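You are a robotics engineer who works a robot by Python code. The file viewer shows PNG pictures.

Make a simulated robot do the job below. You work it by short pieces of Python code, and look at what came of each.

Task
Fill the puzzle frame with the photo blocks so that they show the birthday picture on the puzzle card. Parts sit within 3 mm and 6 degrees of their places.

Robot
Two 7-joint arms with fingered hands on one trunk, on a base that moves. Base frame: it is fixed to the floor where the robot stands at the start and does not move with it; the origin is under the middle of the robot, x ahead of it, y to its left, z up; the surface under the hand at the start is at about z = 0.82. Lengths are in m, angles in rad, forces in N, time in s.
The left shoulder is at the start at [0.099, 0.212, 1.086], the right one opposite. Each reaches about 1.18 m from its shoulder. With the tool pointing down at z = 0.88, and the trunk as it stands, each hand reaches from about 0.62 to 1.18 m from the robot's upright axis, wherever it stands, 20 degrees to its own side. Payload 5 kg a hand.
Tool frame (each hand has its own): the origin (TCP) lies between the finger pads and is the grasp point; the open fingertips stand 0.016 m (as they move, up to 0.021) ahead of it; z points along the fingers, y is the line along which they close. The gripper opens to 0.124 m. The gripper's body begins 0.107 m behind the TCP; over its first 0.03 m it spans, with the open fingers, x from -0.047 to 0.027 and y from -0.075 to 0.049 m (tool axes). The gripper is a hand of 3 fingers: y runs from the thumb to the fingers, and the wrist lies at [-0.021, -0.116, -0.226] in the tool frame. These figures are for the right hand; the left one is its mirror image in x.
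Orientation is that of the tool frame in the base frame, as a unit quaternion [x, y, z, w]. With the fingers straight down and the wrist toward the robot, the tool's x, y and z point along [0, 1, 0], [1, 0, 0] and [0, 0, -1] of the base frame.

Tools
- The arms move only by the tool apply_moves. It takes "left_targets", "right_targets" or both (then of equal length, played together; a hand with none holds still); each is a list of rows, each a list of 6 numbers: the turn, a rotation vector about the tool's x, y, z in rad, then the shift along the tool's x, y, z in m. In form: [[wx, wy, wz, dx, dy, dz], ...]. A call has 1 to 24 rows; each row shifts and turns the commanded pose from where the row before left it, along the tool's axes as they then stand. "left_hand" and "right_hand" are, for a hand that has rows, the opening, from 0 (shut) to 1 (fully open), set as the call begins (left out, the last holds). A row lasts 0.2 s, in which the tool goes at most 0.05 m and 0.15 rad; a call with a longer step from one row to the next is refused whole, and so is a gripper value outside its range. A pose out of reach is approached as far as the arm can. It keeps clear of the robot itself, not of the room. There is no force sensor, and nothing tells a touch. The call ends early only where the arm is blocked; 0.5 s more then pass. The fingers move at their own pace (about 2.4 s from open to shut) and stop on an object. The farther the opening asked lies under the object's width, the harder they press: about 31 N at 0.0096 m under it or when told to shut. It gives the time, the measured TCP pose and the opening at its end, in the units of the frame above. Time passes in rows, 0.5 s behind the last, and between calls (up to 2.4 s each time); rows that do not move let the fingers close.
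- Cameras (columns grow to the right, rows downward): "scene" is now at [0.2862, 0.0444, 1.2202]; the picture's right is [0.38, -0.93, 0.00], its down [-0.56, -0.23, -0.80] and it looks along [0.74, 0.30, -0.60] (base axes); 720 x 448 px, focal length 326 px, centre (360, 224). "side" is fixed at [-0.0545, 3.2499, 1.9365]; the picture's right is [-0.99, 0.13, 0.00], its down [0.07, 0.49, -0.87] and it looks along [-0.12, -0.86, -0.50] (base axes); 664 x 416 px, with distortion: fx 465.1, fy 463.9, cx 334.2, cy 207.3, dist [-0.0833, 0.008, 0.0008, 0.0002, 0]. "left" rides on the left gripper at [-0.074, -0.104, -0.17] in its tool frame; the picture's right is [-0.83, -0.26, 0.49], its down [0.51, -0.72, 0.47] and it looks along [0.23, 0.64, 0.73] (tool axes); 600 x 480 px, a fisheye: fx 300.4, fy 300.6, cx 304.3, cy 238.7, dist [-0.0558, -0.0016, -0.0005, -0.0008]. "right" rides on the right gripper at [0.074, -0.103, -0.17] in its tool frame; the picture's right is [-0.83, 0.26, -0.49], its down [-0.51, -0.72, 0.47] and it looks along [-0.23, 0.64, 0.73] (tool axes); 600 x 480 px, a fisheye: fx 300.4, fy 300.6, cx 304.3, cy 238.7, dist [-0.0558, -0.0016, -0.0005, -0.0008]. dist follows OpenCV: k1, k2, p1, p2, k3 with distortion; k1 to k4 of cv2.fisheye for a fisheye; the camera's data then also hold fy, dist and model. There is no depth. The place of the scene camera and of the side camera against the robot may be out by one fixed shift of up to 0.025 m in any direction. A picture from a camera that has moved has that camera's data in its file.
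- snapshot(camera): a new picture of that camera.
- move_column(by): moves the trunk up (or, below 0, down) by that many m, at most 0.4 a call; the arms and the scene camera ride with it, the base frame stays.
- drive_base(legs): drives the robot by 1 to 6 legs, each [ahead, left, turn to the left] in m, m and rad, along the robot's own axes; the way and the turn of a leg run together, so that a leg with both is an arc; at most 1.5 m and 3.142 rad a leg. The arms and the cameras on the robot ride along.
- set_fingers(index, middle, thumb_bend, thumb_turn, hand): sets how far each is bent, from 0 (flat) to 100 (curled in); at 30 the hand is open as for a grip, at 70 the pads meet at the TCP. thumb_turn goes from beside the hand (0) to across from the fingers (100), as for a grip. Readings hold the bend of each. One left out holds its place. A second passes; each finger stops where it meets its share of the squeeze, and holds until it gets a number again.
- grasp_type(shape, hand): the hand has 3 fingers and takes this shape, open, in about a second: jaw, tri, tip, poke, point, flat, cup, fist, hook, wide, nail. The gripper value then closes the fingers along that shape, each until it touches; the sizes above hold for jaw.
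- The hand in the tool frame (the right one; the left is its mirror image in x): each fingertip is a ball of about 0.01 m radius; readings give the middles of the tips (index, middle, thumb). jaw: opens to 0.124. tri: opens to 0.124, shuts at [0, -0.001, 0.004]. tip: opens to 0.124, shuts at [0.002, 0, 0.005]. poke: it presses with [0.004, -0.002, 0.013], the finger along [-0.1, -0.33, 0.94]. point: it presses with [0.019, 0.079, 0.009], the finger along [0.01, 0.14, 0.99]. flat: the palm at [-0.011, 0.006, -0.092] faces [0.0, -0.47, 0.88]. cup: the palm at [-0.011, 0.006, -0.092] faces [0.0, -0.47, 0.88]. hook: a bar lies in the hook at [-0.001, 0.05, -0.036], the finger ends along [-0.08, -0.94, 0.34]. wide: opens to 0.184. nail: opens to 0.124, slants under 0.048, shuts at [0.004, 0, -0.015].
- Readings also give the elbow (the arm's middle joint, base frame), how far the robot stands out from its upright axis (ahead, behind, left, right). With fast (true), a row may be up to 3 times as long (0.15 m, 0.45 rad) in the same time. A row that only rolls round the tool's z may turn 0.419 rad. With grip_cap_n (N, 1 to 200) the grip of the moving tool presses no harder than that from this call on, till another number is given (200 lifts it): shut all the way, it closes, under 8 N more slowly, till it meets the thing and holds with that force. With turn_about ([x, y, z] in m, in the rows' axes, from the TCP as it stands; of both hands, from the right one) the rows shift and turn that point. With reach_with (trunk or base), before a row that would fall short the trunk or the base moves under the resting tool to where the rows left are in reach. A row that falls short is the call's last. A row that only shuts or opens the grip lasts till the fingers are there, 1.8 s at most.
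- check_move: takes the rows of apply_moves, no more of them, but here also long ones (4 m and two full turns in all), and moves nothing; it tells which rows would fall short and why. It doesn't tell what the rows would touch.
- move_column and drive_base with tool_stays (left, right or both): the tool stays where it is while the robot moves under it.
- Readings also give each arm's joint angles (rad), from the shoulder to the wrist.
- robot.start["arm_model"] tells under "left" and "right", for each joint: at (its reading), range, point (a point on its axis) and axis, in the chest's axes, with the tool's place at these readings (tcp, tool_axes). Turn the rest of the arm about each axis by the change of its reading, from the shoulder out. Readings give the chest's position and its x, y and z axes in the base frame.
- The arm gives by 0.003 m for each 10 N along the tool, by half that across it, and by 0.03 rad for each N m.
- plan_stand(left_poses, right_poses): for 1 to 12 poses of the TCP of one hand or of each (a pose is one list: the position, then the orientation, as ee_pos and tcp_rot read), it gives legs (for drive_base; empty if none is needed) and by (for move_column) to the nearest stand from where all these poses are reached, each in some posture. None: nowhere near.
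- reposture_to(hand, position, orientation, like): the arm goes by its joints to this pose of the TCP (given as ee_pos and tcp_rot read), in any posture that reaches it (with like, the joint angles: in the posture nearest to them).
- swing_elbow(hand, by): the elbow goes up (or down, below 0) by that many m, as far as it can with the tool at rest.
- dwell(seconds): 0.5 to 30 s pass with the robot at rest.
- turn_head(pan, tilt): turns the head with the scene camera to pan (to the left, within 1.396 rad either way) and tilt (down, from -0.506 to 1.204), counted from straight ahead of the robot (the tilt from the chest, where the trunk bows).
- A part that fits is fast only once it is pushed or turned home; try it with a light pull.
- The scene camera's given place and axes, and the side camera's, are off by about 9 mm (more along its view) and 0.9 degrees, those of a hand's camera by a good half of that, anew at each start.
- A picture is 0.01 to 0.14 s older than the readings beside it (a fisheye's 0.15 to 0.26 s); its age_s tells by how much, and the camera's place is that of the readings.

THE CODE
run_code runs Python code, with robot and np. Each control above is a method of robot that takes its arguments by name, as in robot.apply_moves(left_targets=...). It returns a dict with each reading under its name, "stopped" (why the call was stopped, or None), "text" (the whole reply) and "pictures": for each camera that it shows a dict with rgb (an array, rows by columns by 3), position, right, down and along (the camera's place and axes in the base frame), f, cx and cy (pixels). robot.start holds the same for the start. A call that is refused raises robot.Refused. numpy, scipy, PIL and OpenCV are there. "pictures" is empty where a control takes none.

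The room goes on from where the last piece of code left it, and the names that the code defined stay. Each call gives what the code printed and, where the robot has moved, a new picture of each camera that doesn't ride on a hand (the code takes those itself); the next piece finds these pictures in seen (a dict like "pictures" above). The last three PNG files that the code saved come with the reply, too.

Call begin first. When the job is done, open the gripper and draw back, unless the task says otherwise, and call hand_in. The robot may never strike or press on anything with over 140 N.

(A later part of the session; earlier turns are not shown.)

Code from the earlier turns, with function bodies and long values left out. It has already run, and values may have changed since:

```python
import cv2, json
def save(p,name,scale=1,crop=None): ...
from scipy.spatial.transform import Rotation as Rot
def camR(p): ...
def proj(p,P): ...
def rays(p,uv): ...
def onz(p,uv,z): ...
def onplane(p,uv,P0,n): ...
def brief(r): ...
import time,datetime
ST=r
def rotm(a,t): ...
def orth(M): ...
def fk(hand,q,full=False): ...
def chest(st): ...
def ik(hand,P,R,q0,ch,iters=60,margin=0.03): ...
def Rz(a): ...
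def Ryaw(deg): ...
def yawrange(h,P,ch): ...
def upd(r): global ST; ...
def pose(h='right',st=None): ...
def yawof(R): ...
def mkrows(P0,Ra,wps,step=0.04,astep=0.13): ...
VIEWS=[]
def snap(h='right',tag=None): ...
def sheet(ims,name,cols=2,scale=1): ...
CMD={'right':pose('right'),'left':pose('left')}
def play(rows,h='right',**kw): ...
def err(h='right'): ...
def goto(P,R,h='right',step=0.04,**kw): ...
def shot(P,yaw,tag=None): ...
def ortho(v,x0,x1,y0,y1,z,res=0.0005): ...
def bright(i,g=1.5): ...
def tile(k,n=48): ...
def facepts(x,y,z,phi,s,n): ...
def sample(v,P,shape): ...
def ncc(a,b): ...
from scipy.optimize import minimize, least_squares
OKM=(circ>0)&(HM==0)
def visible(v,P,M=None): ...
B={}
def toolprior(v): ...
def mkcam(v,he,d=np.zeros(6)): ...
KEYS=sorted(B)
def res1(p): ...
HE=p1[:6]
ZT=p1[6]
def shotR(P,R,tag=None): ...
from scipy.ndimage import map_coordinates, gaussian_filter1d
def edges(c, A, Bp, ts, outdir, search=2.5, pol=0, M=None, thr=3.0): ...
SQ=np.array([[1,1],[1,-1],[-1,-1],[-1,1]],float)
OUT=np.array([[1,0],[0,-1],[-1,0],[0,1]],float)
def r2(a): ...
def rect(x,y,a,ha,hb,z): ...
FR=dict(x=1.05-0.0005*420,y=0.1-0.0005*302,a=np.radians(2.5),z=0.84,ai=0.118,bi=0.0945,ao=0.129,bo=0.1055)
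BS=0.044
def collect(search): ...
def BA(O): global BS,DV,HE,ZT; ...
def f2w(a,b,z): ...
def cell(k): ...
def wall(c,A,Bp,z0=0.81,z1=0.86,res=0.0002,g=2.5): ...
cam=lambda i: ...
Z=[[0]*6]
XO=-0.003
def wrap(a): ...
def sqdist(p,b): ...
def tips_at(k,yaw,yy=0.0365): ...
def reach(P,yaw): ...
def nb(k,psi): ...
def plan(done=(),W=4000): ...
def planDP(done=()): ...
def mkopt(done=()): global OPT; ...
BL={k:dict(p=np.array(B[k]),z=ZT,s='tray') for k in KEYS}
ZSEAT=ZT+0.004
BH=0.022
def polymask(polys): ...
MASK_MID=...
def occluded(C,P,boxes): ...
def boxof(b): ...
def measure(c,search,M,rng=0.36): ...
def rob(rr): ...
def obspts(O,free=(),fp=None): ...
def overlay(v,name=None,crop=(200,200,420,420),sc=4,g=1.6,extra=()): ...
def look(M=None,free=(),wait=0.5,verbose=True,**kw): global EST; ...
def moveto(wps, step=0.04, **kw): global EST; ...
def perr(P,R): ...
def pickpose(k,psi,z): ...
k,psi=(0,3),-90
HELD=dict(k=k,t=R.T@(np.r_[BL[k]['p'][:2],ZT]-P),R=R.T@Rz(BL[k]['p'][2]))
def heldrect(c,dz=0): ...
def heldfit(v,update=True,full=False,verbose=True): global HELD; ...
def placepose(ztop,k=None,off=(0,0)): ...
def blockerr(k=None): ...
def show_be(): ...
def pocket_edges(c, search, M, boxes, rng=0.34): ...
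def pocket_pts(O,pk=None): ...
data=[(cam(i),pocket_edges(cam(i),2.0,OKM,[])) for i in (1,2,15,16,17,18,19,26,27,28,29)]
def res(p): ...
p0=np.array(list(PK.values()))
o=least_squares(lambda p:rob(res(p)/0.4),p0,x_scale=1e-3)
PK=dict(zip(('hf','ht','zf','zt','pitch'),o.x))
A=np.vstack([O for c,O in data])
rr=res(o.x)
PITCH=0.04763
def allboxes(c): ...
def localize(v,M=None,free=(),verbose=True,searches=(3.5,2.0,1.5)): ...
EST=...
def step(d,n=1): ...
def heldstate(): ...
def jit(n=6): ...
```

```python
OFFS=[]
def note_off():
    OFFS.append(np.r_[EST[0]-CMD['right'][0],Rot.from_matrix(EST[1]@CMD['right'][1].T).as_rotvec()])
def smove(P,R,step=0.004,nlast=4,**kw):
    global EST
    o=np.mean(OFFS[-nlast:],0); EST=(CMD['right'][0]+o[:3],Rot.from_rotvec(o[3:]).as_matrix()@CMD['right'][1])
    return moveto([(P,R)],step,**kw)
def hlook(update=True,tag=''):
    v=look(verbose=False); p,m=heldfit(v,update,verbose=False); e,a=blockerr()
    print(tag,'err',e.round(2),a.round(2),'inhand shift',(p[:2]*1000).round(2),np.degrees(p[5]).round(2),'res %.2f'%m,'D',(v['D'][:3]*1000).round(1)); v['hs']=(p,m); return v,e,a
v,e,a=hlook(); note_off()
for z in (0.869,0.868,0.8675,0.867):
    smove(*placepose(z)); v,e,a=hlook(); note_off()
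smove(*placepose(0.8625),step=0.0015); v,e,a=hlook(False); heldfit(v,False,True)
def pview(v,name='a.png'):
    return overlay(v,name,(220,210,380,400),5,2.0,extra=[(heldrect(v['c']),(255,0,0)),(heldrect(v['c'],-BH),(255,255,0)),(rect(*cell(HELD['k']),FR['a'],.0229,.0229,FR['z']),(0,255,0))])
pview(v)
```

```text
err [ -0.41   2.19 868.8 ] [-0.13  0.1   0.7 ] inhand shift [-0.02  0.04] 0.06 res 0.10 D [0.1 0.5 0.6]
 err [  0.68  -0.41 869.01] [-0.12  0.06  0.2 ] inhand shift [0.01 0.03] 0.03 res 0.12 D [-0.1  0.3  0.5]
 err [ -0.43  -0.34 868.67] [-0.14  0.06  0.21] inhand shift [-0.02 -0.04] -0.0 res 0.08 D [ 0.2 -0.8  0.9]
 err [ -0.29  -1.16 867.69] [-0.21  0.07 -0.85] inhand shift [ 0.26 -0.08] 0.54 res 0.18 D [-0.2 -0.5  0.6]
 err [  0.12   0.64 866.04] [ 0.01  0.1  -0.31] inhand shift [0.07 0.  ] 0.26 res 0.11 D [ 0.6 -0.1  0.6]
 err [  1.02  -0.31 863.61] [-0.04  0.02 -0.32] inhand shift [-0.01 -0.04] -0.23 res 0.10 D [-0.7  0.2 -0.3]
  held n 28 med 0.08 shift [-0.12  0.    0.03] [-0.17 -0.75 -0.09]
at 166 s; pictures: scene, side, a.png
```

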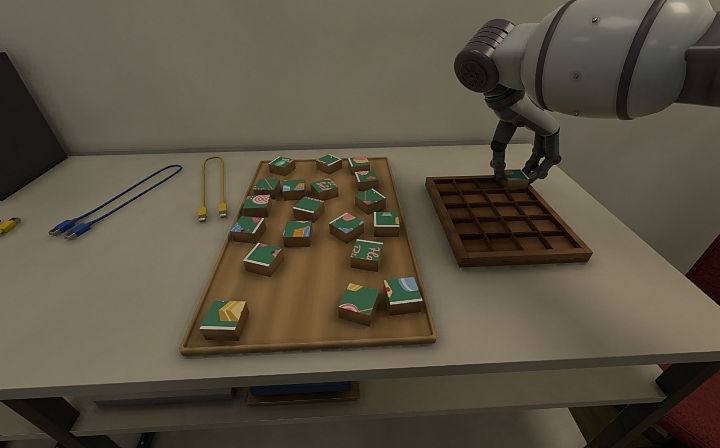

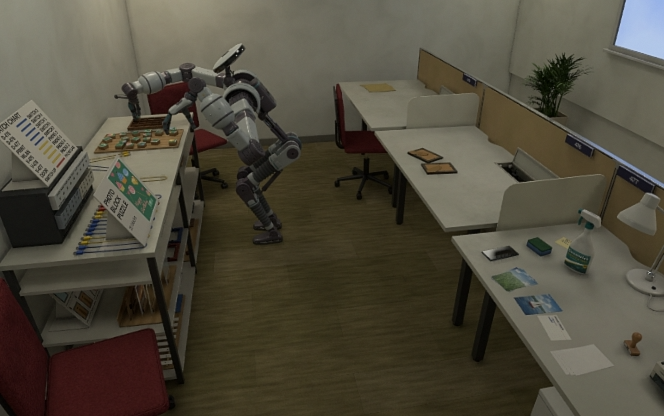

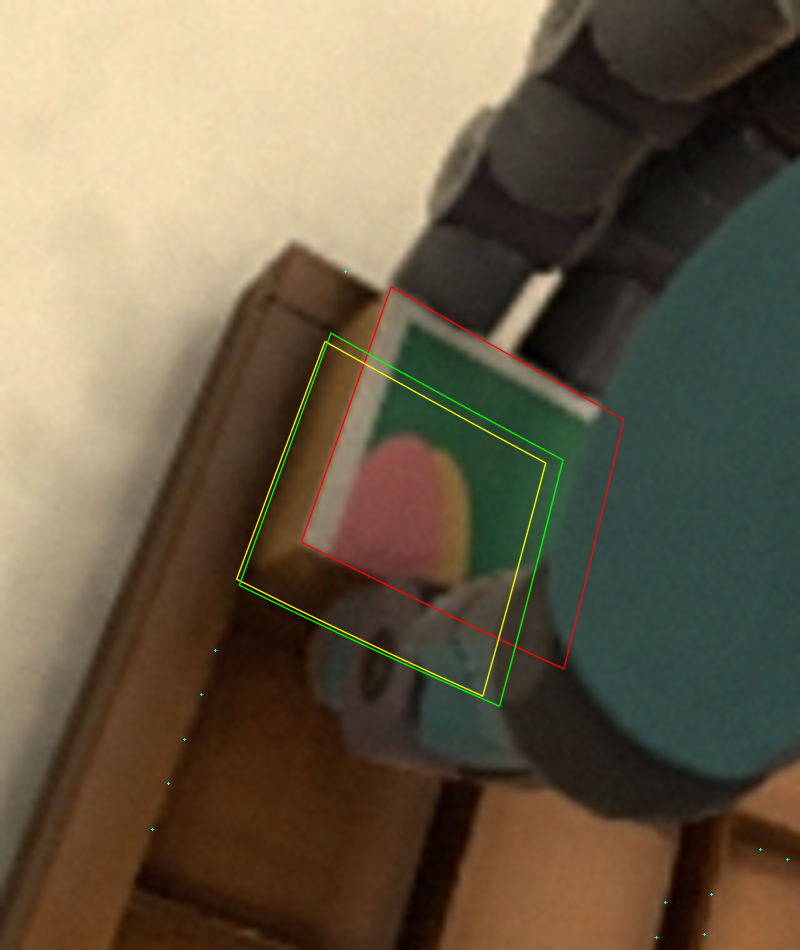

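```python
note_off()
smove(*placepose(0.8575),step=0.002); v,e,a=hlook(False); p,m=heldfit(v,False,True); im1=pview(v,None)
def release(op=0.44):
    global HELD
    k=HELD['k']; r=play(Z,right_hand=op); r=play(Z)
    BL[k].update(s='placed',p=np.r_[cell(k),FR['a']],z=ZSEAT); HELD=None
    P,R=EST; moveto([(P+[0,0,0.012],R,0.006),(np.r_[P[:2],0.89],R,0.012)])
    v=look(free=[k]); return v
def seat(k):
    p=BL[k]['p']; return np.r_[r2(-FR['a'])@(p[:2]-cell(k))*1000,np.degrees(p[2]-FR['a'])].round(2)
if e[2]<859 and abs(p[2])<0.001:
    v=release(); print(seat(k))
    sheet([im1,overlay(v,None,(200,230,360,420),5,2.0,extra=[(rect(*BL[k]['p'],BS/2,BS/2,ZSEAT),(255,0,0))])],'a.png')
else: save(im1,'a.png')
```

```text
err [  0.65  -0.26 859.43] [-0.14 -0.04  0.16] inhand shift [-0.33  0.06] -0.78 res 0.08 D [ 0.  -0.2  0.4]
  held n 28 med 0.08 shift [-0.39  0.1  -0.01] [ 0.2  -0.52 -0.7 ]
at 167 s; pictures: scene, side, a.png
```

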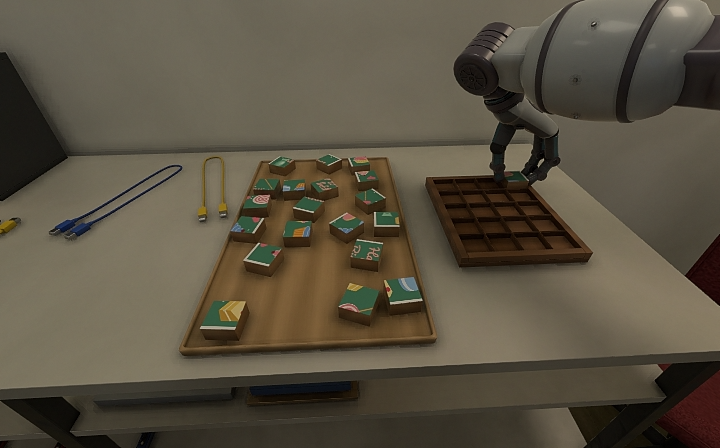

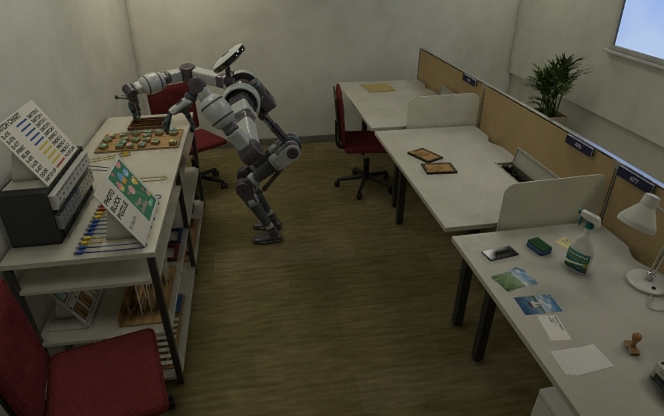

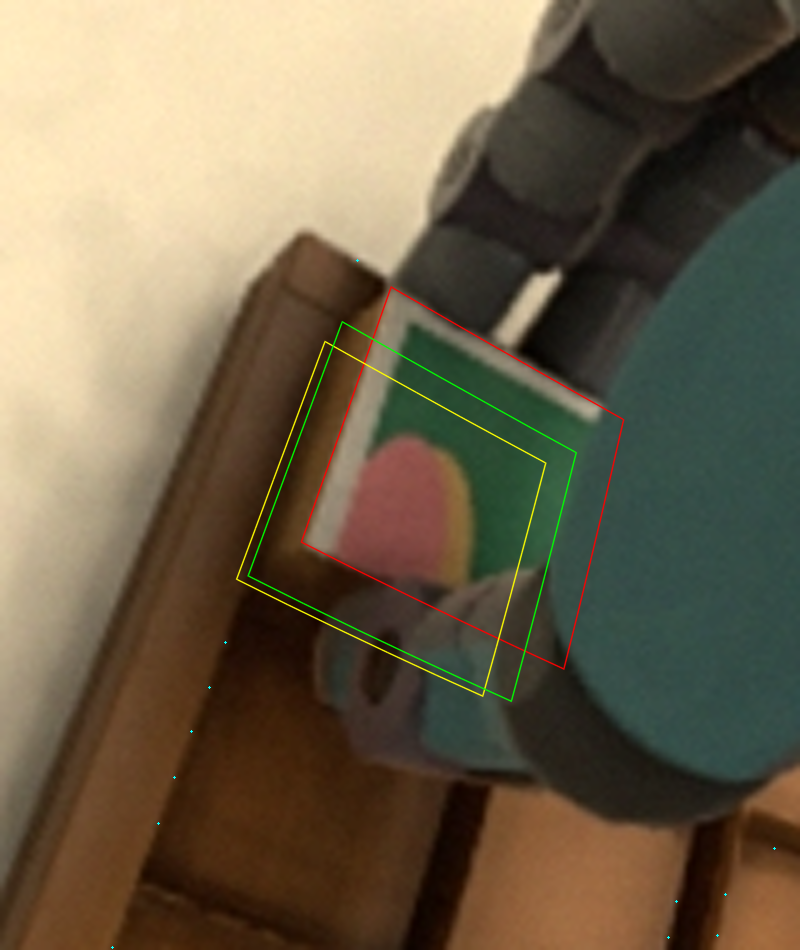

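```python
v=release(); print(seat(k))
overlay(v,'a.png',(200,230,360,420),5,2.0,extra=[(rect(*BL[k]['p'],BS/2,BS/2,ZSEAT),(255,0,0))])
```

```text
loc n 39 57 med 0.10 D [-0.3 -0.1  0.7  0.3  0.5 -0.5] 
[ 0.05 -0.21  1.02]
at 171 s; pictures: scene, side, a.png
```

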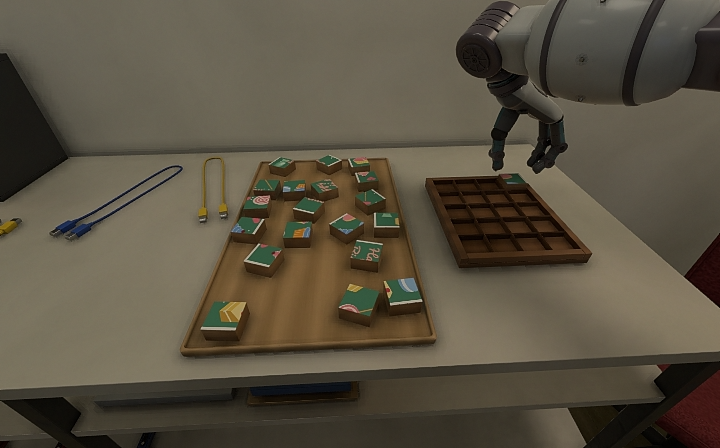

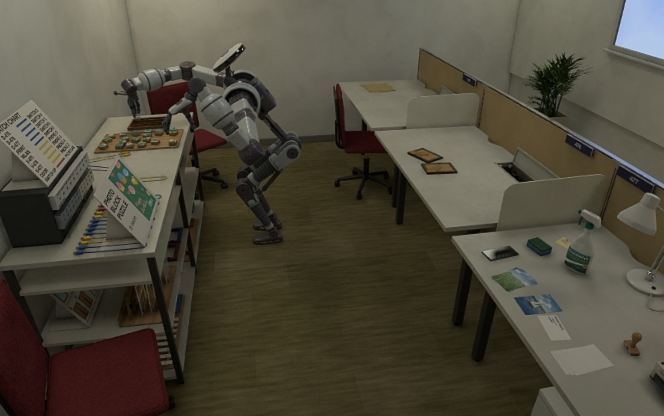

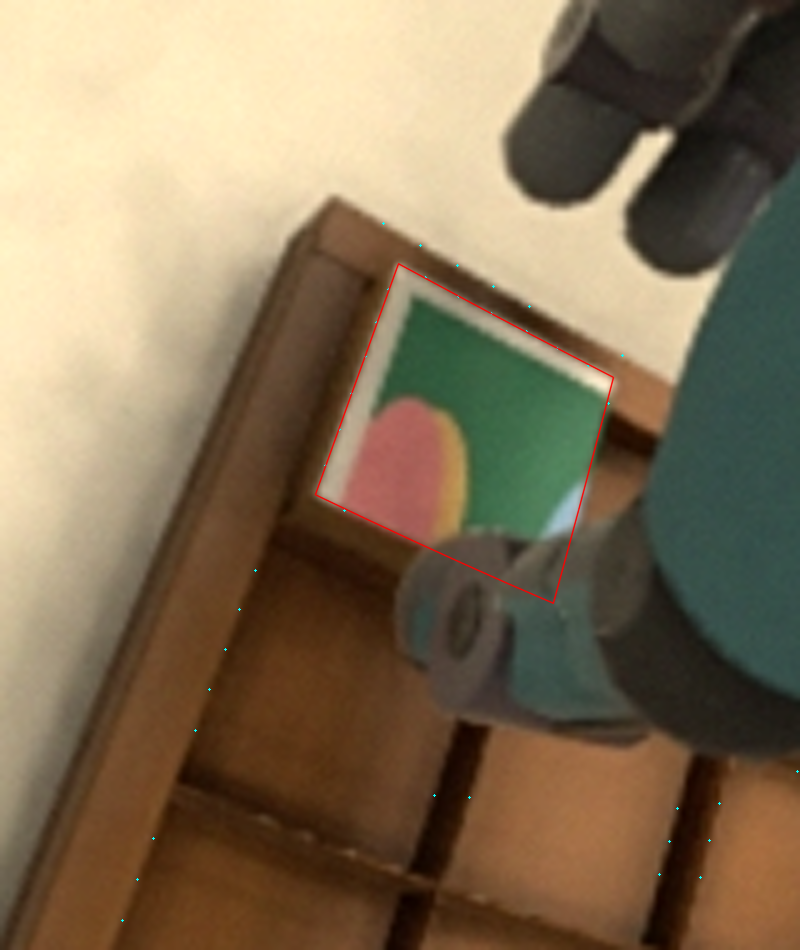

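```python
def safe_move(wps,step=0.04,**kw):
    rows=mkrows(*EST,wps,step)
    for i in range(1):
        t=robot.check_move(right_targets=rows[:24])['text']
        if not t.startswith('every row'): print('CHECK',t); raise RuntimeError('reach')
    r=moveto(wps,step,**kw)
    if r['stopped']: raise RuntimeError('stopped')
    return r
def approach(k,psi,zg,op=0.47):
    P,R=EST; Pt,Rt=pickpose(k,psi,0.905)
    safe_move([(np.r_[P[:2],max(P[2],0.905)],R),(Pt,Rt),(*pickpose(k,psi,0.885),0.015)],right_hand=op)
    b0=BL[k]['p'].copy(); v=look(free=[k],verbose=False); OFFS.clear(); note_off()
    d=BL[k]['p']-b0
    if np.abs(d[:2]).max()>0.001 or abs(d[2])>0.02: print('block moved',d)
    smove(*pickpose(k,psi,0.871),step=0.008); v=look(verbose=False); note_off()
    smove(*pickpose(k,psi,zg),step=0.006); v=look(verbose=False); note_off()
    for i in range(4):
        e,a=perr(*pickpose(k,psi,zg))
        if abs(e[2])<0.6 and np.abs(e[:2]).max()<1.5: break
        smove(*pickpose(k,psi,zg),nlast=2); v=look(verbose=False); note_off()
    print('at grip',k,perr(*pickpose(k,psi,zg)))
    return v
def grip(k,cap=16,lift=0.004):
    global HELD
    play(Z,right_hand=0.0,grip_cap_n=cap); play(Z*2)
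    BL[k]['s']='held'
    P,R=EST; HELD=dict(k=k,t=R.T@(np.r_[BL[k]['p'][:2],ZT]-P),R=R.T@Rz(BL[k]['p'][2]))
    v=look(verbose=False); P,R=EST; HELD=dict(k=k,t=R.T@(np.r_[BL[k]['p'][:2],ZT]-P),R=R.T@Rz(BL[k]['p'][2]))
    heldfit(v); print('  width',ST['right_grip_width'],ST['right_fingertips'],'t',(HELD['t']*1000).round(2))
    moveto([(P+[0,0,lift],R)],step=0.004)
    v2=look(verbose=False); p,m=heldfit(v2,False,True); print('  width',ST['right_grip_width'],ST['right_fingertips'])
    return v,v2,p,m
def hv(*vs,name='a.png'): sheet([overlay(x,None,(250,230,370,380),5,extra=[(heldrect(x['c']),(255,0,0)),(heldrect(x['c'],-BH),(255,255,0))]) for x in vs],name,3)
k,psi=(1,3),90
v0=approach(k,psi,ZT+0.0045+0.0015)
v1,v2,p,m=grip(k,12,0.006)
hv(v1,v2)
```

```text
at grip (1, 3) (array([-1.25, -0.17,  0.41]), array([-0.34,  0.27, -0.05]))
  held n 29 med 0.17 shift [-0.08 -3.13 -0.  ] [-0.   0.   0.2]
  width 0.0372 [[0.0095, 0.0267, 0.005], [-0.0162, 0.0277, 0.0054], [0.0, -0.0315, 0.0041]] t [-3.14 -1.92  6.87]
  held n 29 med 0.17 shift [ 0.15 -0.54 -0.08] [-0.45  0.83 -0.08]
  width 0.0367 [[0.0095, 0.0267, 0.005], [-0.0153, 0.0276, 0.0058], [0.0, -0.0315, 0.0041]]
at 183 s; pictures: scene, side, a.png
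```

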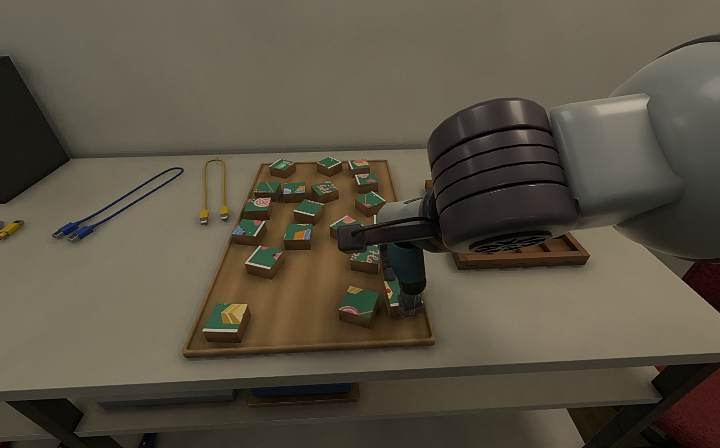

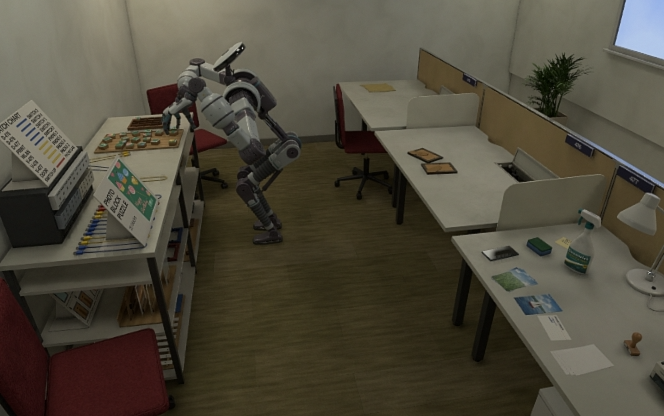

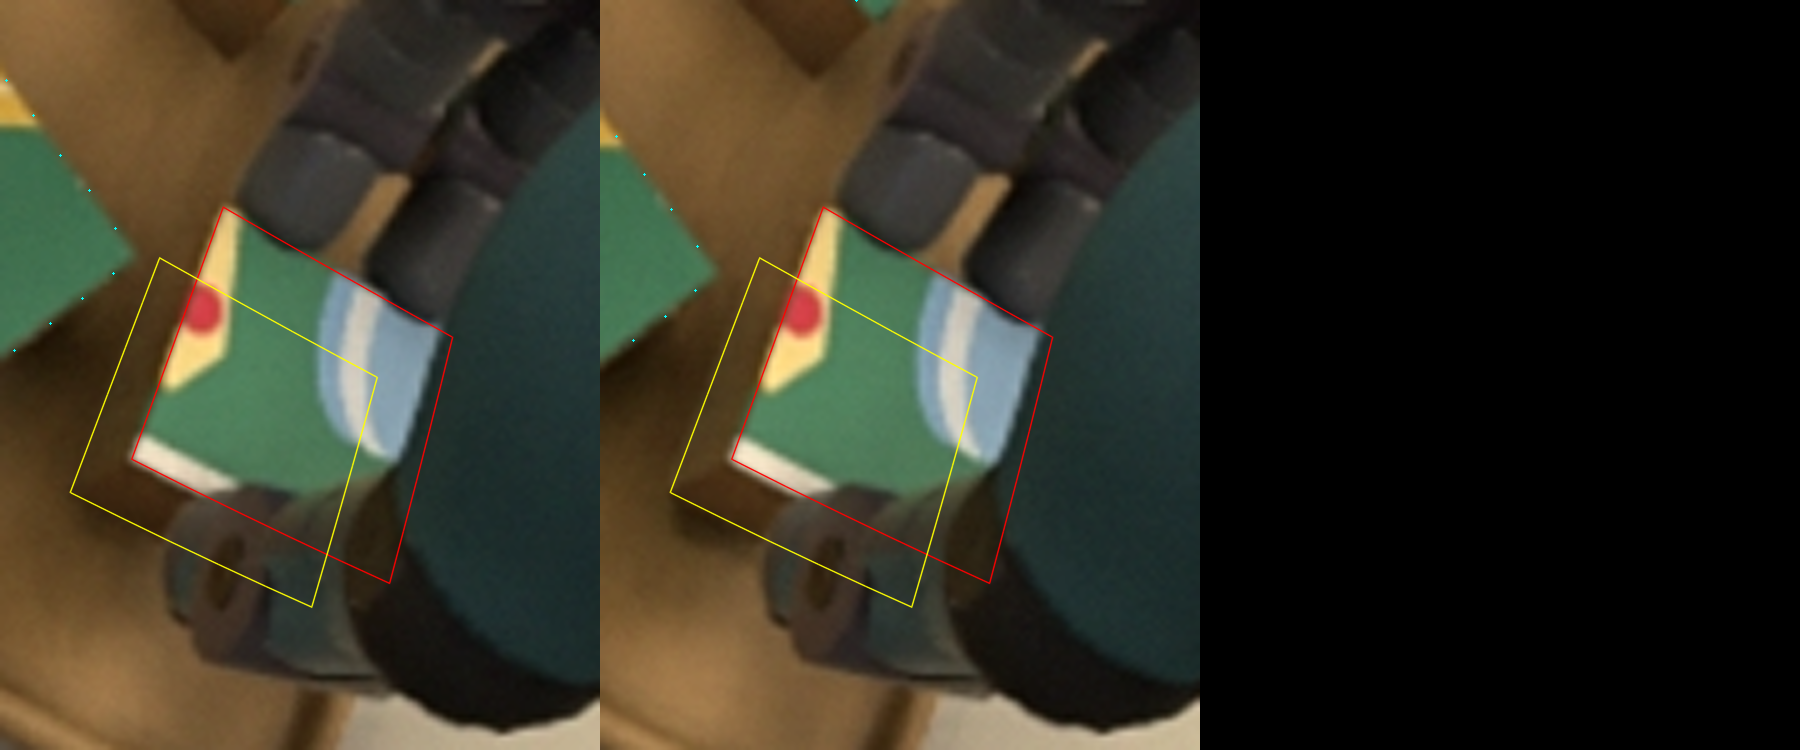

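```python
NT=44
TPL={}
for kk in KEYS:
    x,y,a=B[kk]; cand=[]
    for i in range(30):
        if i==11: continue
        c=cam(i); d=np.array([x,y,ZT])-c['position']
        if visible(c,facepts(x,y,ZT,a,0.055,5)).all(): cand.append((np.linalg.norm(d)/(-d[2]/np.linalg.norm(d))**0.5,i))
    ims=[sample(cam(i),facepts(x,y,ZT,a,BS,NT),(NT,NT)) for _,i in sorted(cand)[:3]]
    TPL[kk]=np.mean([im/im.mean() for im in ims],0)
FL=facepts(0,0,0,0,BS,NT)
MASK_FACE=polymask([[[336,284],[345,255],[420,200],[600,225],[600,480],[280,480],[275,340],[290,322],[310,322],[325,316]],[[296,262],[305,240],[345,255],[340,298],[325,293],[320,284],[308,283],[298,274]]])
MASK_HELD=polymask([[[338,286],[345,255],[420,200],[600,225],[600,480],[280,480],[275,340],[290,322],[310,324],[327,318]],[[297,262],[305,240],[345,255],[340,298],[325,293],[320,284],[308,283],[299,274]]])
def heldfit(v,update=True,full=False,verbose=True,sg=None):
    global HELD
    c=dict(v['c']) if 'c' in v else mkcam(v,HE); P,R=c['tool']; t0,Rh0=HELD['t'].copy(),HELD['R'].copy(); p=np.zeros(6)
    sig=np.array([.003,.003,.002,.05,.05,.06]) if full else np.array([.003,.003,1e-5,1e-4,1e-4,.06])
    if sg is not None: sig=np.array(sg)
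    def pts(p,l): return P+(l@(Rot.from_rotvec(p[3:]).as_matrix()@Rh0).T+t0+p[:3])@R.T
    L=np.c_[SQ*BS/2,np.zeros(4)]; img=c['rgb'].astype(np.float32); Tm=TPL[HELD['k']]
    for search,bl in ((3.5,1.8),(1.8,0.7),(1.5,0.5)):
        C=pts(p,L); O=[]
        for e in range(4):
            od=(C[e]+C[(e+1)%4])/2-C.mean(0); od/=np.linalg.norm(od)
            for t,uv,n,g in edges(c,C[e],C[(e+1)%4],np.linspace(.07,.93,14),od,search,0,MASK_HELD): O.append((*(L[e]*(1-t)+L[(e+1)%4]*t),*uv,*n))
        O=np.array(O).reshape(-1,7)
        m=visible(c,pts(p,FL),MASK_FACE)&(np.abs(FL[:,:2]).max(1)<BS/2-0.002-bl*0.0008); F=FL[m]; u,w=F[:,0]/BS,F[:,1]/BS
        Tb=cv2.GaussianBlur(Tm,(0,0),bl*0.6).reshape(-1,3)[m]; ib=cv2.GaussianBlur(img,(0,0),bl)
        Qs=[np.linalg.qr(np.c_[Tb[:,j],Tb[:,j]*u,Tb[:,j]*w,np.ones(len(u)),u,w,u*u,u*w,w*w])[0] for j in range(3)]
        def res(p):
            res.r=((proj(c,pts(p,O[:,:3]))-O[:,3:5])*O[:,5:7]).sum(1) if len(O) else np.zeros(0)
            uv=proj(c,pts(p,F)); ph=[]
            for j in range(3):
                I=map_coordinates(ib[...,j],[uv[:,1],uv[:,0]],order=1,output=np.float64); ph.append(I-Qs[j]@(Qs[j].T@I))
            res.ph=np.concatenate(ph)
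            return np.r_[rob(res.r/(0.4 if search<3 else 1)),0.25*rob(res.ph/4),p/sig]
        p=least_squares(res,p,x_scale=[.001]*3+[.02]*3,diff_step=None,max_nfev=15).x; res(p)
    if update: HELD['t']=t0+p[:3]; HELD['R']=Rot.from_rotvec(p[3:]).as_matrix()@Rh0
    if verbose: print('  held n',len(O),'med %.2f'%np.median(np.abs(res.r)),'photo %.1f'%res.ph.std(),'shift',(p[:3]*1000).round(2),np.degrees(p[3:]).round(2))
    v['ph']=res.ph.std()
    return p,np.median(np.abs(res.r))
t0=time.time(); heldfit(v1); print(time.time()-t0); heldfit(v1,False,True); heldfit(v2,False); heldfit(v2,False,True)
for i in range(3):
    v=look(wait=2,verbose=False); heldfit(v,False,True)
hv(v1,v)
```

```text
held n 18 med 0.23 photo 2.0 shift [-0.16  0.31 -0.  ] [-0.   -0.   -0.07]
0.28213977813720703
  held n 18 med 0.12 photo 1.7 shift [ 0.5  -0.63 -1.22] [-0.7  -0.21 -0.13]
  held n 18 med 0.22 photo 2.1 shift [ 0.04 -0.49 -0.  ] [-0.   -0.    0.26]
  held n 18 med 0.12 photo 1.8 shift [ 0.59 -1.11 -1.25] [-1.15  0.53 -0.1 ]
  held n 18 med 0.11 photo 1.8 shift [ 0.62 -1.17 -1.33] [-1.05  0.57 -0.07]
  held n 18 med 0.13 photo 1.6 shift [ 0.61 -1.17 -1.31] [-1.05  0.49 -0.02]
  held n 29 med 0.14 photo 3.3 shift [ 0.96 -6.39 -0.15] [-7.01  0.17 -0.91]
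at 189 s; pictures: scene, side, a.png
```

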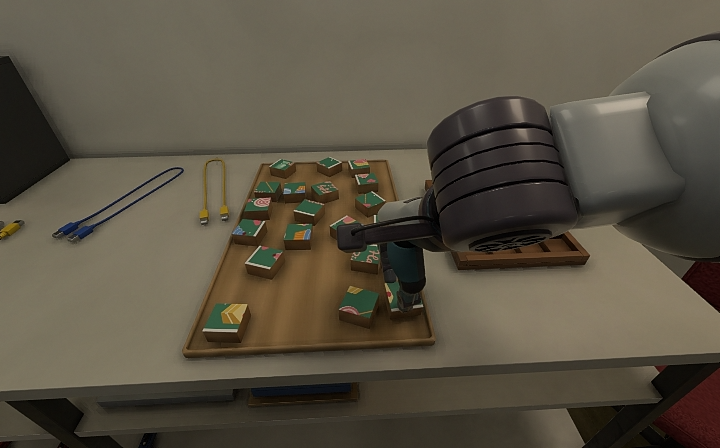

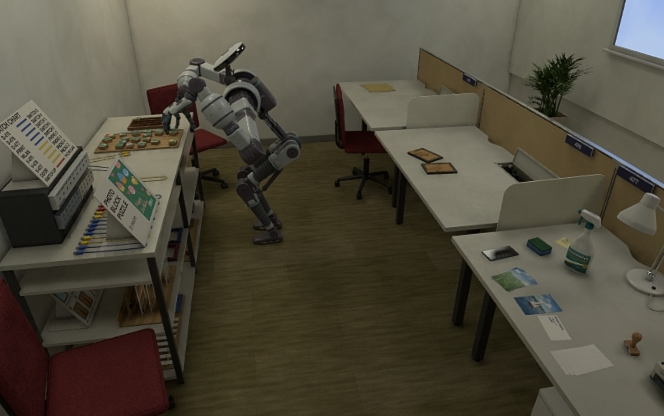

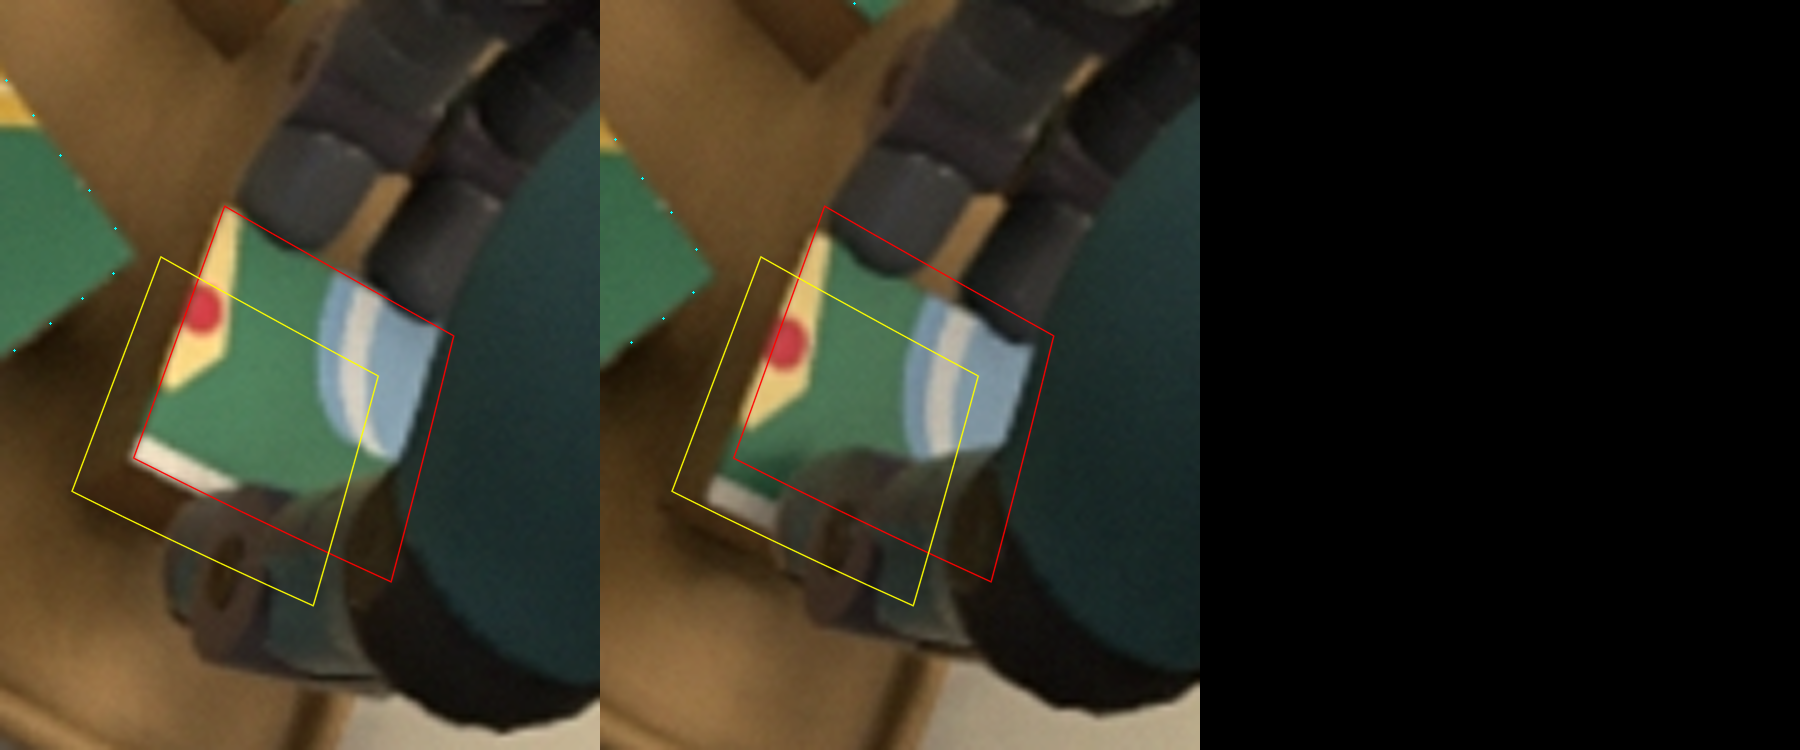

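```python
print(ST['right_grip_width'],ST['right_fingertips'])
def refind(v,k,z=None,rad=0.012,arad=20,M=None):
    z=BL[k]['z'] if z is None else z; c=v['c']; x,y,a=BL[k]['p']; t=cv2.resize(TPL[k],(22,22),interpolation=cv2.INTER_AREA); M=MASK_MID if M is None else M
    def f(p):
        Pp=facepts(p[0],p[1],z,p[2],BS,22); m=visible(c,Pp,M)
        if m.sum()<150: return 0
        return -ncc(sample(c,Pp,(22,22)).reshape(-1,1,3)[m],t.reshape(-1,1,3)[m])
    g=np.arange(-rad,rad+1e-6,0.003)
    best=min((f((x+dx,y+dy,a+da)),x+dx,y+dy,a+da) for dx in g for dy in g for da in np.radians(np.arange(-arad,arad+1,5)))
    p0=np.array(best[1:]); o=minimize(f,p0,method='Nelder-Mead',options={'initial_simplex':np.vstack([p0,p0+np.diag([.001,.001,.03])]),'xatol':5e-5})
    print('refind',k,round(-o.fun,3),((o.x-BL[k]['p'])*[1000,1000,57.3]).round(1)); return o.x
play(Z,right_hand=0.55); HELD=None
P,R=EST; moveto([(np.r_[P[:2],0.895],R)],step=0.01)
v=look(); BL[k]['p']=refind(v,k); BL[k]['s']='tray'; EST=localize(v,free=[k])
overlay(v,'a.png',(150,200,400,450),3.5,extra=[(rect(*BL[k]['p'],BS/2,BS/2,ZT),(255,0,0))])
```

```text
0.0302 [[0.0091, 0.0221, 0.0049], [-0.016, 0.0226, 0.004], [-0.0001, -0.0256, 0.0036]]
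  loc n 149 0 med 0.16 D [-0.2 -0.4  0.6  0.3  0.3 -1.5] 
refind (1, 3) 0.991 [-4.4 -0.8  0.8]
  loc n 164 0 med 0.15 D [-0.2 -0.4  0.6  0.3  0.3 -1.5]
at 193 s; pictures: scene, side, a.png
```

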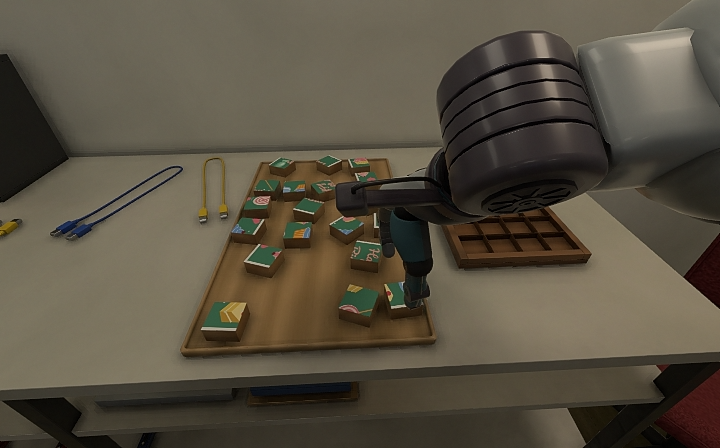

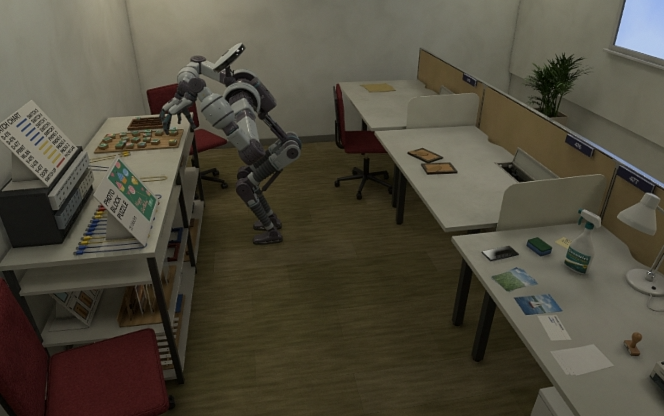

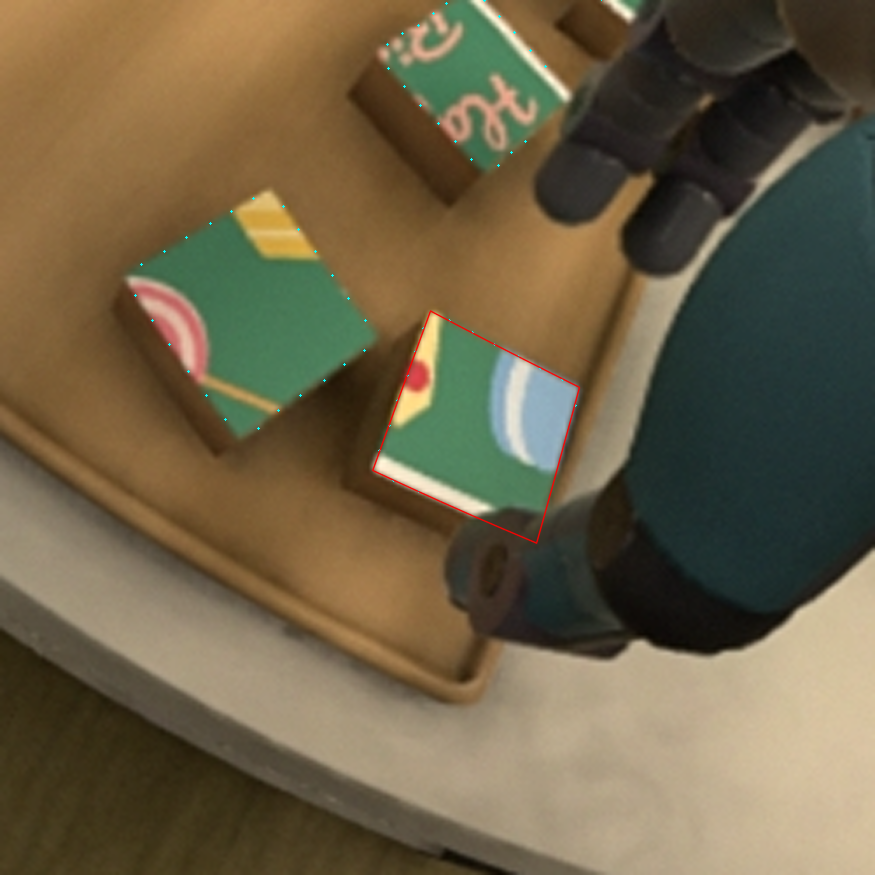

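```python
TILT=rotm([1,0,0],np.radians(-1.05))
def pickpose(k,psi,z):
    yp=wrap(psi+np.degrees(BL[k]['p'][2])); R=Ryaw(yp)
    return np.r_[BL[k]['p'][:2]-R[:2,0]*XO,z],R@TILT
def approach(k,psi,zg,op=0.47,ztol=0.6):
    P,R=EST; Pt,Rt=pickpose(k,psi,0.905)
    safe_move([(np.r_[P[:2],max(P[2],0.905)],R),(Pt,Rt),(*pickpose(k,psi,0.885),0.015)],right_hand=op)
    b0=BL[k]['p'].copy(); v=look(free=[k],verbose=False); OFFS.clear(); note_off()
    d=BL[k]['p']-b0
    if np.abs(d[:2]).max()>0.001 or abs(d[2])>0.02: print('block moved',d)
    smove(*pickpose(k,psi,0.871),step=0.008); v=look(verbose=False); note_off()
    smove(*pickpose(k,psi,zg),step=0.006); v=look(verbose=False); note_off()
    for i in range(6):
        e,a=perr(*pickpose(k,psi,zg))
        if abs(e[2])<ztol and np.abs(e[:2]).max()<1.5: break
        smove(*pickpose(k,psi,zg),nlast=2); v=look(verbose=False); note_off()
    print('at grip',k,perr(*pickpose(k,psi,zg)))
    return v
v0=approach(k,psi,ZT+0.004,ztol=0.4)
v1,v2,p,m=grip(k,12,0.005)
for i in range(5):
    v=look(wait=3,verbose=False); heldfit(v,False,True); print(ST['right_grip_width'])
hv(v1,v)
```

```text
at grip (1, 3) (array([ 0.45, -0.29, -0.37]), array([-0.01,  0.53,  0.19]))
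  held n 16 med 0.32 photo 1.7 shift [-0.72 -1.35 -0.  ] [-0.   -0.   -0.26]
  width 0.0377 [[0.0075, 0.0278, 0.0049], [-0.0164, 0.0263, 0.0051], [0.0001, -0.0321, 0.0035]] t [-3.19 -1.65  3.81]
  held n 16 med 0.14 photo 1.5 shift [ 0.57 -0.75 -1.29] [-0.37  0.06 -0.06]
  width 0.0377 [[0.0075, 0.0278, 0.0049], [-0.0164, 0.0263, 0.0051], [0.0001, -0.0321, 0.0035]]
  held n 16 med 0.15 photo 1.4 shift [ 0.33 -1.19 -1.31] [-0.58  0.24 -0.83]
0.0366
  held n 16 med 0.16 photo 1.4 shift [ 0.28 -0.85 -1.04] [-0.41  0.11 -0.79]
0.0367
  held n 16 med 0.13 photo 1.6 shift [ 0.64 -0.82 -1.16] [-0.77  0.36 -0.32]
0.0368
  held n 16 med 0.11 photo 1.5 shift [ 0.61 -0.78 -1.1 ] [-0.8   0.36 -0.34]
0.0368
  held n 16 med 0.18 photo 1.5 shift [ 0.31 -0.83 -1.21] [-0.22  0.19 -0.85]
0.0367
at 219 s; pictures: scene, side, a.png
```

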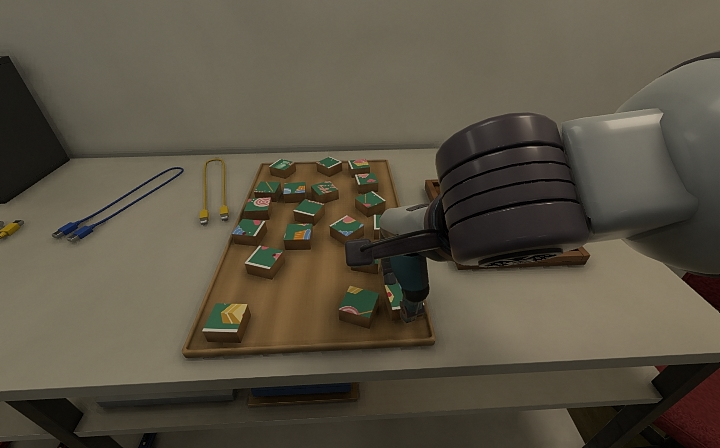

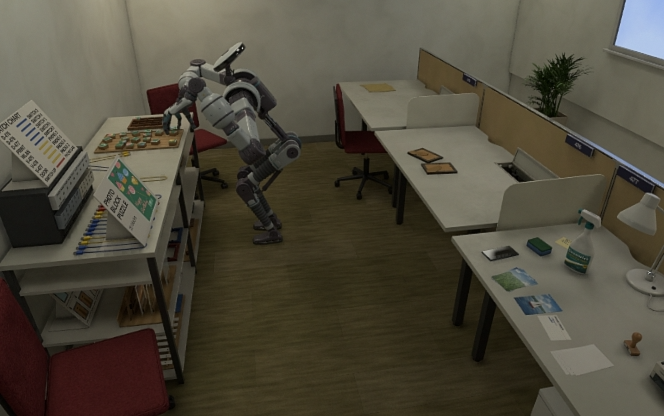

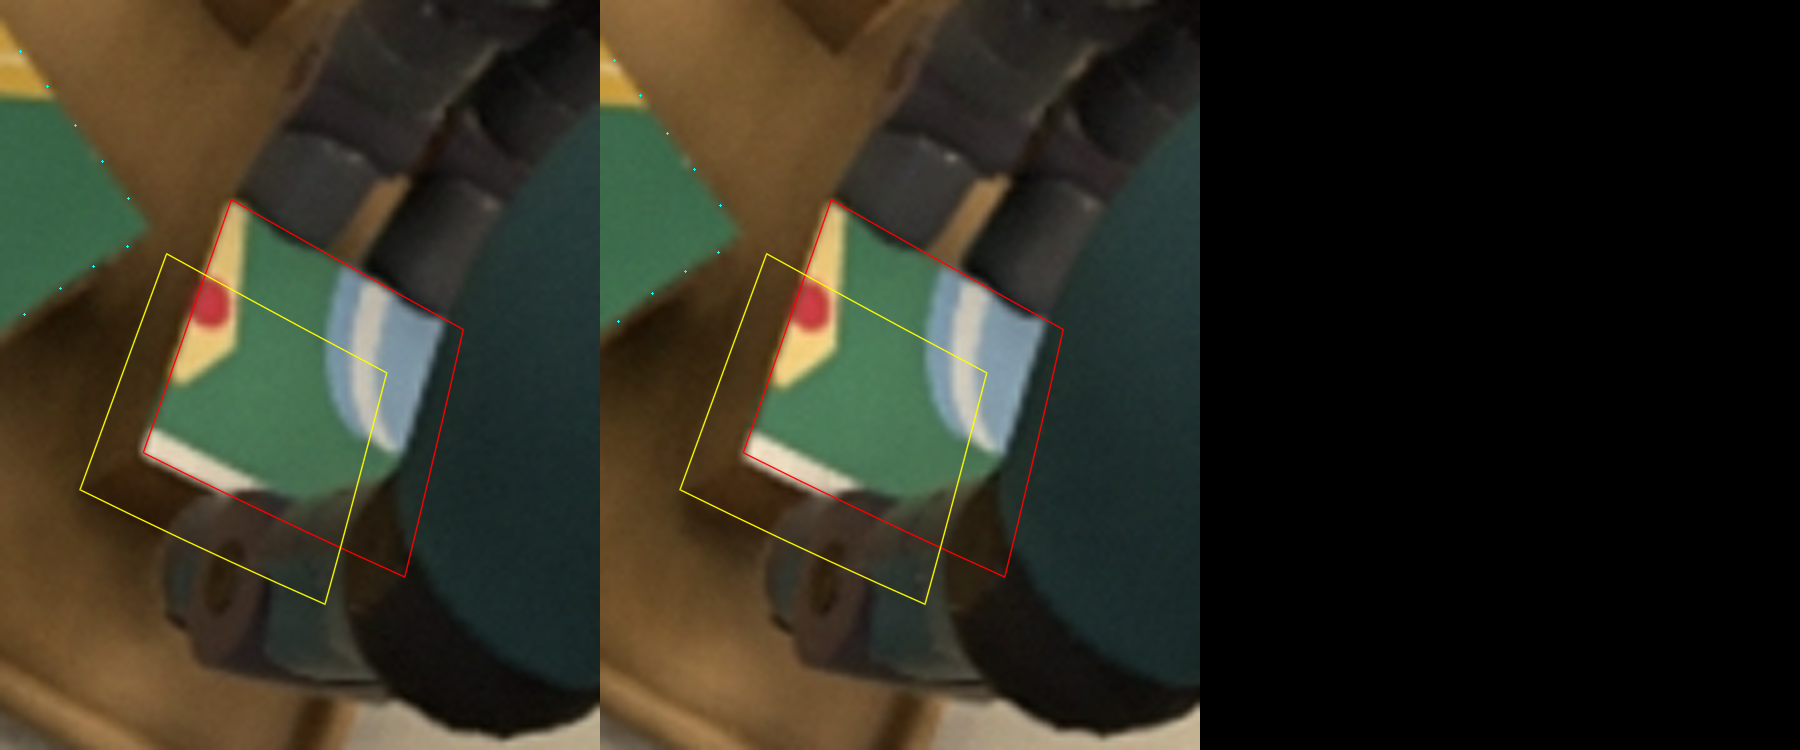

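```python
Hs=dict(HELD)
def calfit(v0,k,z=ZT):
    global HELD
    keep=HELD; P,R=v0['c']['tool']; HELD=dict(k=k,t=R.T@(np.r_[BL[k]['p'][:2],z]-P),R=R.T@Rz(BL[k]['p'][2]))
    a=heldfit(v0,False); b=heldfit(v0,False,True); HELD=keep; return a[0],b[0]
print(calfit(v0,k)); heldfit(v1,False,True)
print(v0['D'],v1['D'])
sheet([cv2.resize(bright(TPL[kk]*110,1),(176,176),interpolation=cv2.INTER_CUBIC) for kk in KEYS],'a.png',4)
```

```text
held n 16 med 0.23 photo 1.6 shift [-0.28  0.37 -0.  ] [-0.   -0.   -0.23]
  held n 16 med 0.10 photo 1.4 shift [ 0.2  -0.3  -1.22] [-0.09 -0.23 -0.17]
(array([-0.000282  ,  0.00037408, -0.00000038, -0.00000151, -0.00000232, -0.00409501]), array([ 0.00019607, -0.00030337, -0.00121811, -0.00164812, -0.00407577, -0.00299881]))
  held n 16 med 0.13 photo 1.5 shift [ 0.56 -0.73 -1.37] [-0.42 -0.24 -0.02]
[ 0.00010585  0.00024677 -0.0007187   0.00076597  0.00064163 -0.00165236] [-0.00009855  0.0001671  -0.00067022  0.00059219  0.00075882 -0.00190816]
at 219 s; pictures: a.png
```

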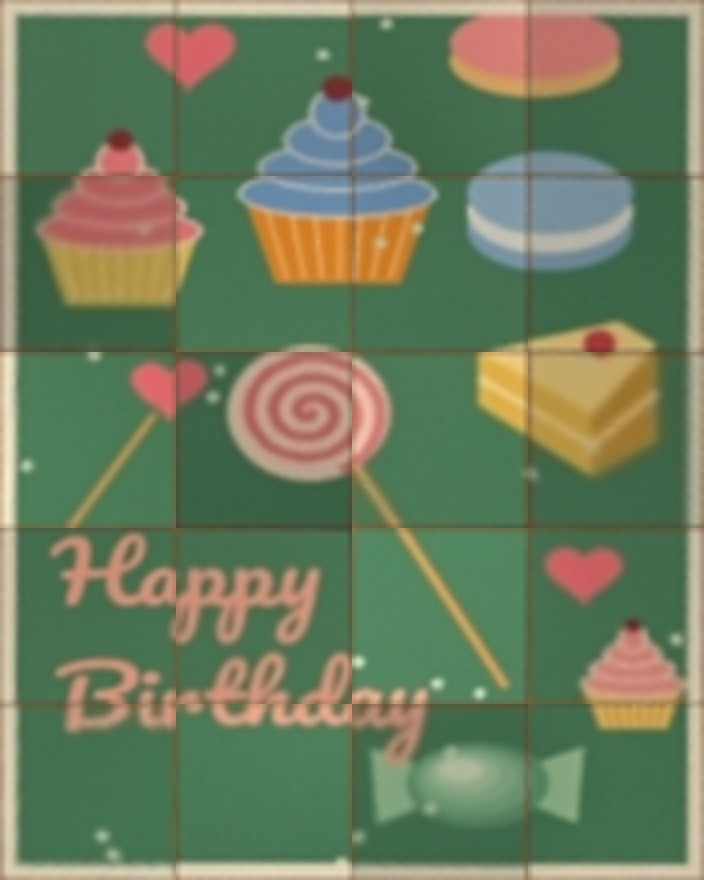

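```python
def carry():
    P,R=EST
    moveto([(np.r_[P[:2],0.90],R)],step=0.012)
    safe_move([placepose(0.898),(*placepose(0.88),0.01)],step=0.035)
    v,e,a=hlook(tag='hover'); OFFS.clear(); note_off(); return v,e,a
def align(z,tol=0.4,atol=0.6,ztol=0.7,n=12):
    for i in range(n):
        smove(*placepose(z)); v,e,a=hlook(tag='align'); note_off()
        if np.abs(e[:2]).max()<tol and abs(a[2])<atol and abs(e[2]-z*1000)<ztol: return v,True
    return v,False
carry()
for z in (0.871,0.869): smove(*placepose(z)); hlook(); note_off()
v,ok=align(0.8665,0.45); print(ok); pview(v)
```

```text
hover err [  1.97   0.1  884.61] [-0.21 -0.26  0.38] inhand shift [ 0.09 -0.25] -0.33 res 0.45 D [0.8 0.1 0.6]
 err [  0.27   0.31 868.79] [ 0.26 -0.24 -0.28] inhand shift [ 0.01 -0.07] 0.18 res 0.40 D [1.  0.8 0.3]
 err [ -0.41  -0.07 868.3 ] [-0.07  0.16  0.03] inhand shift [0.01 0.02] -0.08 res 0.44 D [-0.1 -0.4  0.1]
align err [ -0.47   0.98 865.78] [-0.07  0.17 -0.14] inhand shift [ 0.04 -0.04] 0.18 res 0.40 D [-0.8 -0.5  0.9]
align err [ -0.45   0.96 865.74] [-0.09  0.17 -0.2 ] inhand shift [ 0.   -0.01] 0.05 res 0.37 D [-0.8 -0.4  0.9]
align err [ -0.43   0.95 866.68] [-0.08  0.13  0.5 ] inhand shift [-0.01  0.06] -0.21 res 0.42 D [-0.2 -0.5  0.5]
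align err [  1.14   1.72 866.58] [-0.08  0.13  0.27] inhand shift [-0.56  0.82] -0.26 res 0.26 D [0.6 0.3 0.2]
align err [  0.2    0.71 866.45] [0.01 0.1  0.66] inhand shift [-0.14  0.3 ] -0.35 res 0.32 D [ 0.1 -1.  -0. ]
align err [  0.48   0.52 866.63] [0.08 0.   0.51] inhand shift [-0.28  0.33] -0.47 res 0.29 D [-0.3  0.2  0.8]
align err [ -0.77   0.04 866.76] [ 0.12 -0.08  0.35] inhand shift [ 0.45 -0.37] -0.21 res 0.38 D [ 0.3 -0.   1.5]
align err [ -0.87   0.02 866.74] [ 0.31 -0.18 -0.1 ] inhand shift [0.15 0.12] 0.13 res 0.44 D [-0.1 -0.5  0.4]
align err [  0.07   0.55 866.75] [-0.09 -0.09 -0.87] inhand shift [0.36 0.1 ] 0.94 res 0.36 D [0.  0.8 1.3]
align err [ -0.52   0.06 866.17] [ 0.11 -0.07  0.16] inhand shift [-0.01  0.05] -0.09 res 0.38 D [-0.3  1.5  1.4]
align err [ -0.12   0.12 866.42] [ 0.08 -0.02 -0.01] inhand shift [0.04 0.07] 0.2 res 0.37 D [-0.   1.4  1.6]
True
at 238 s; pictures: scene, side, a.png
```

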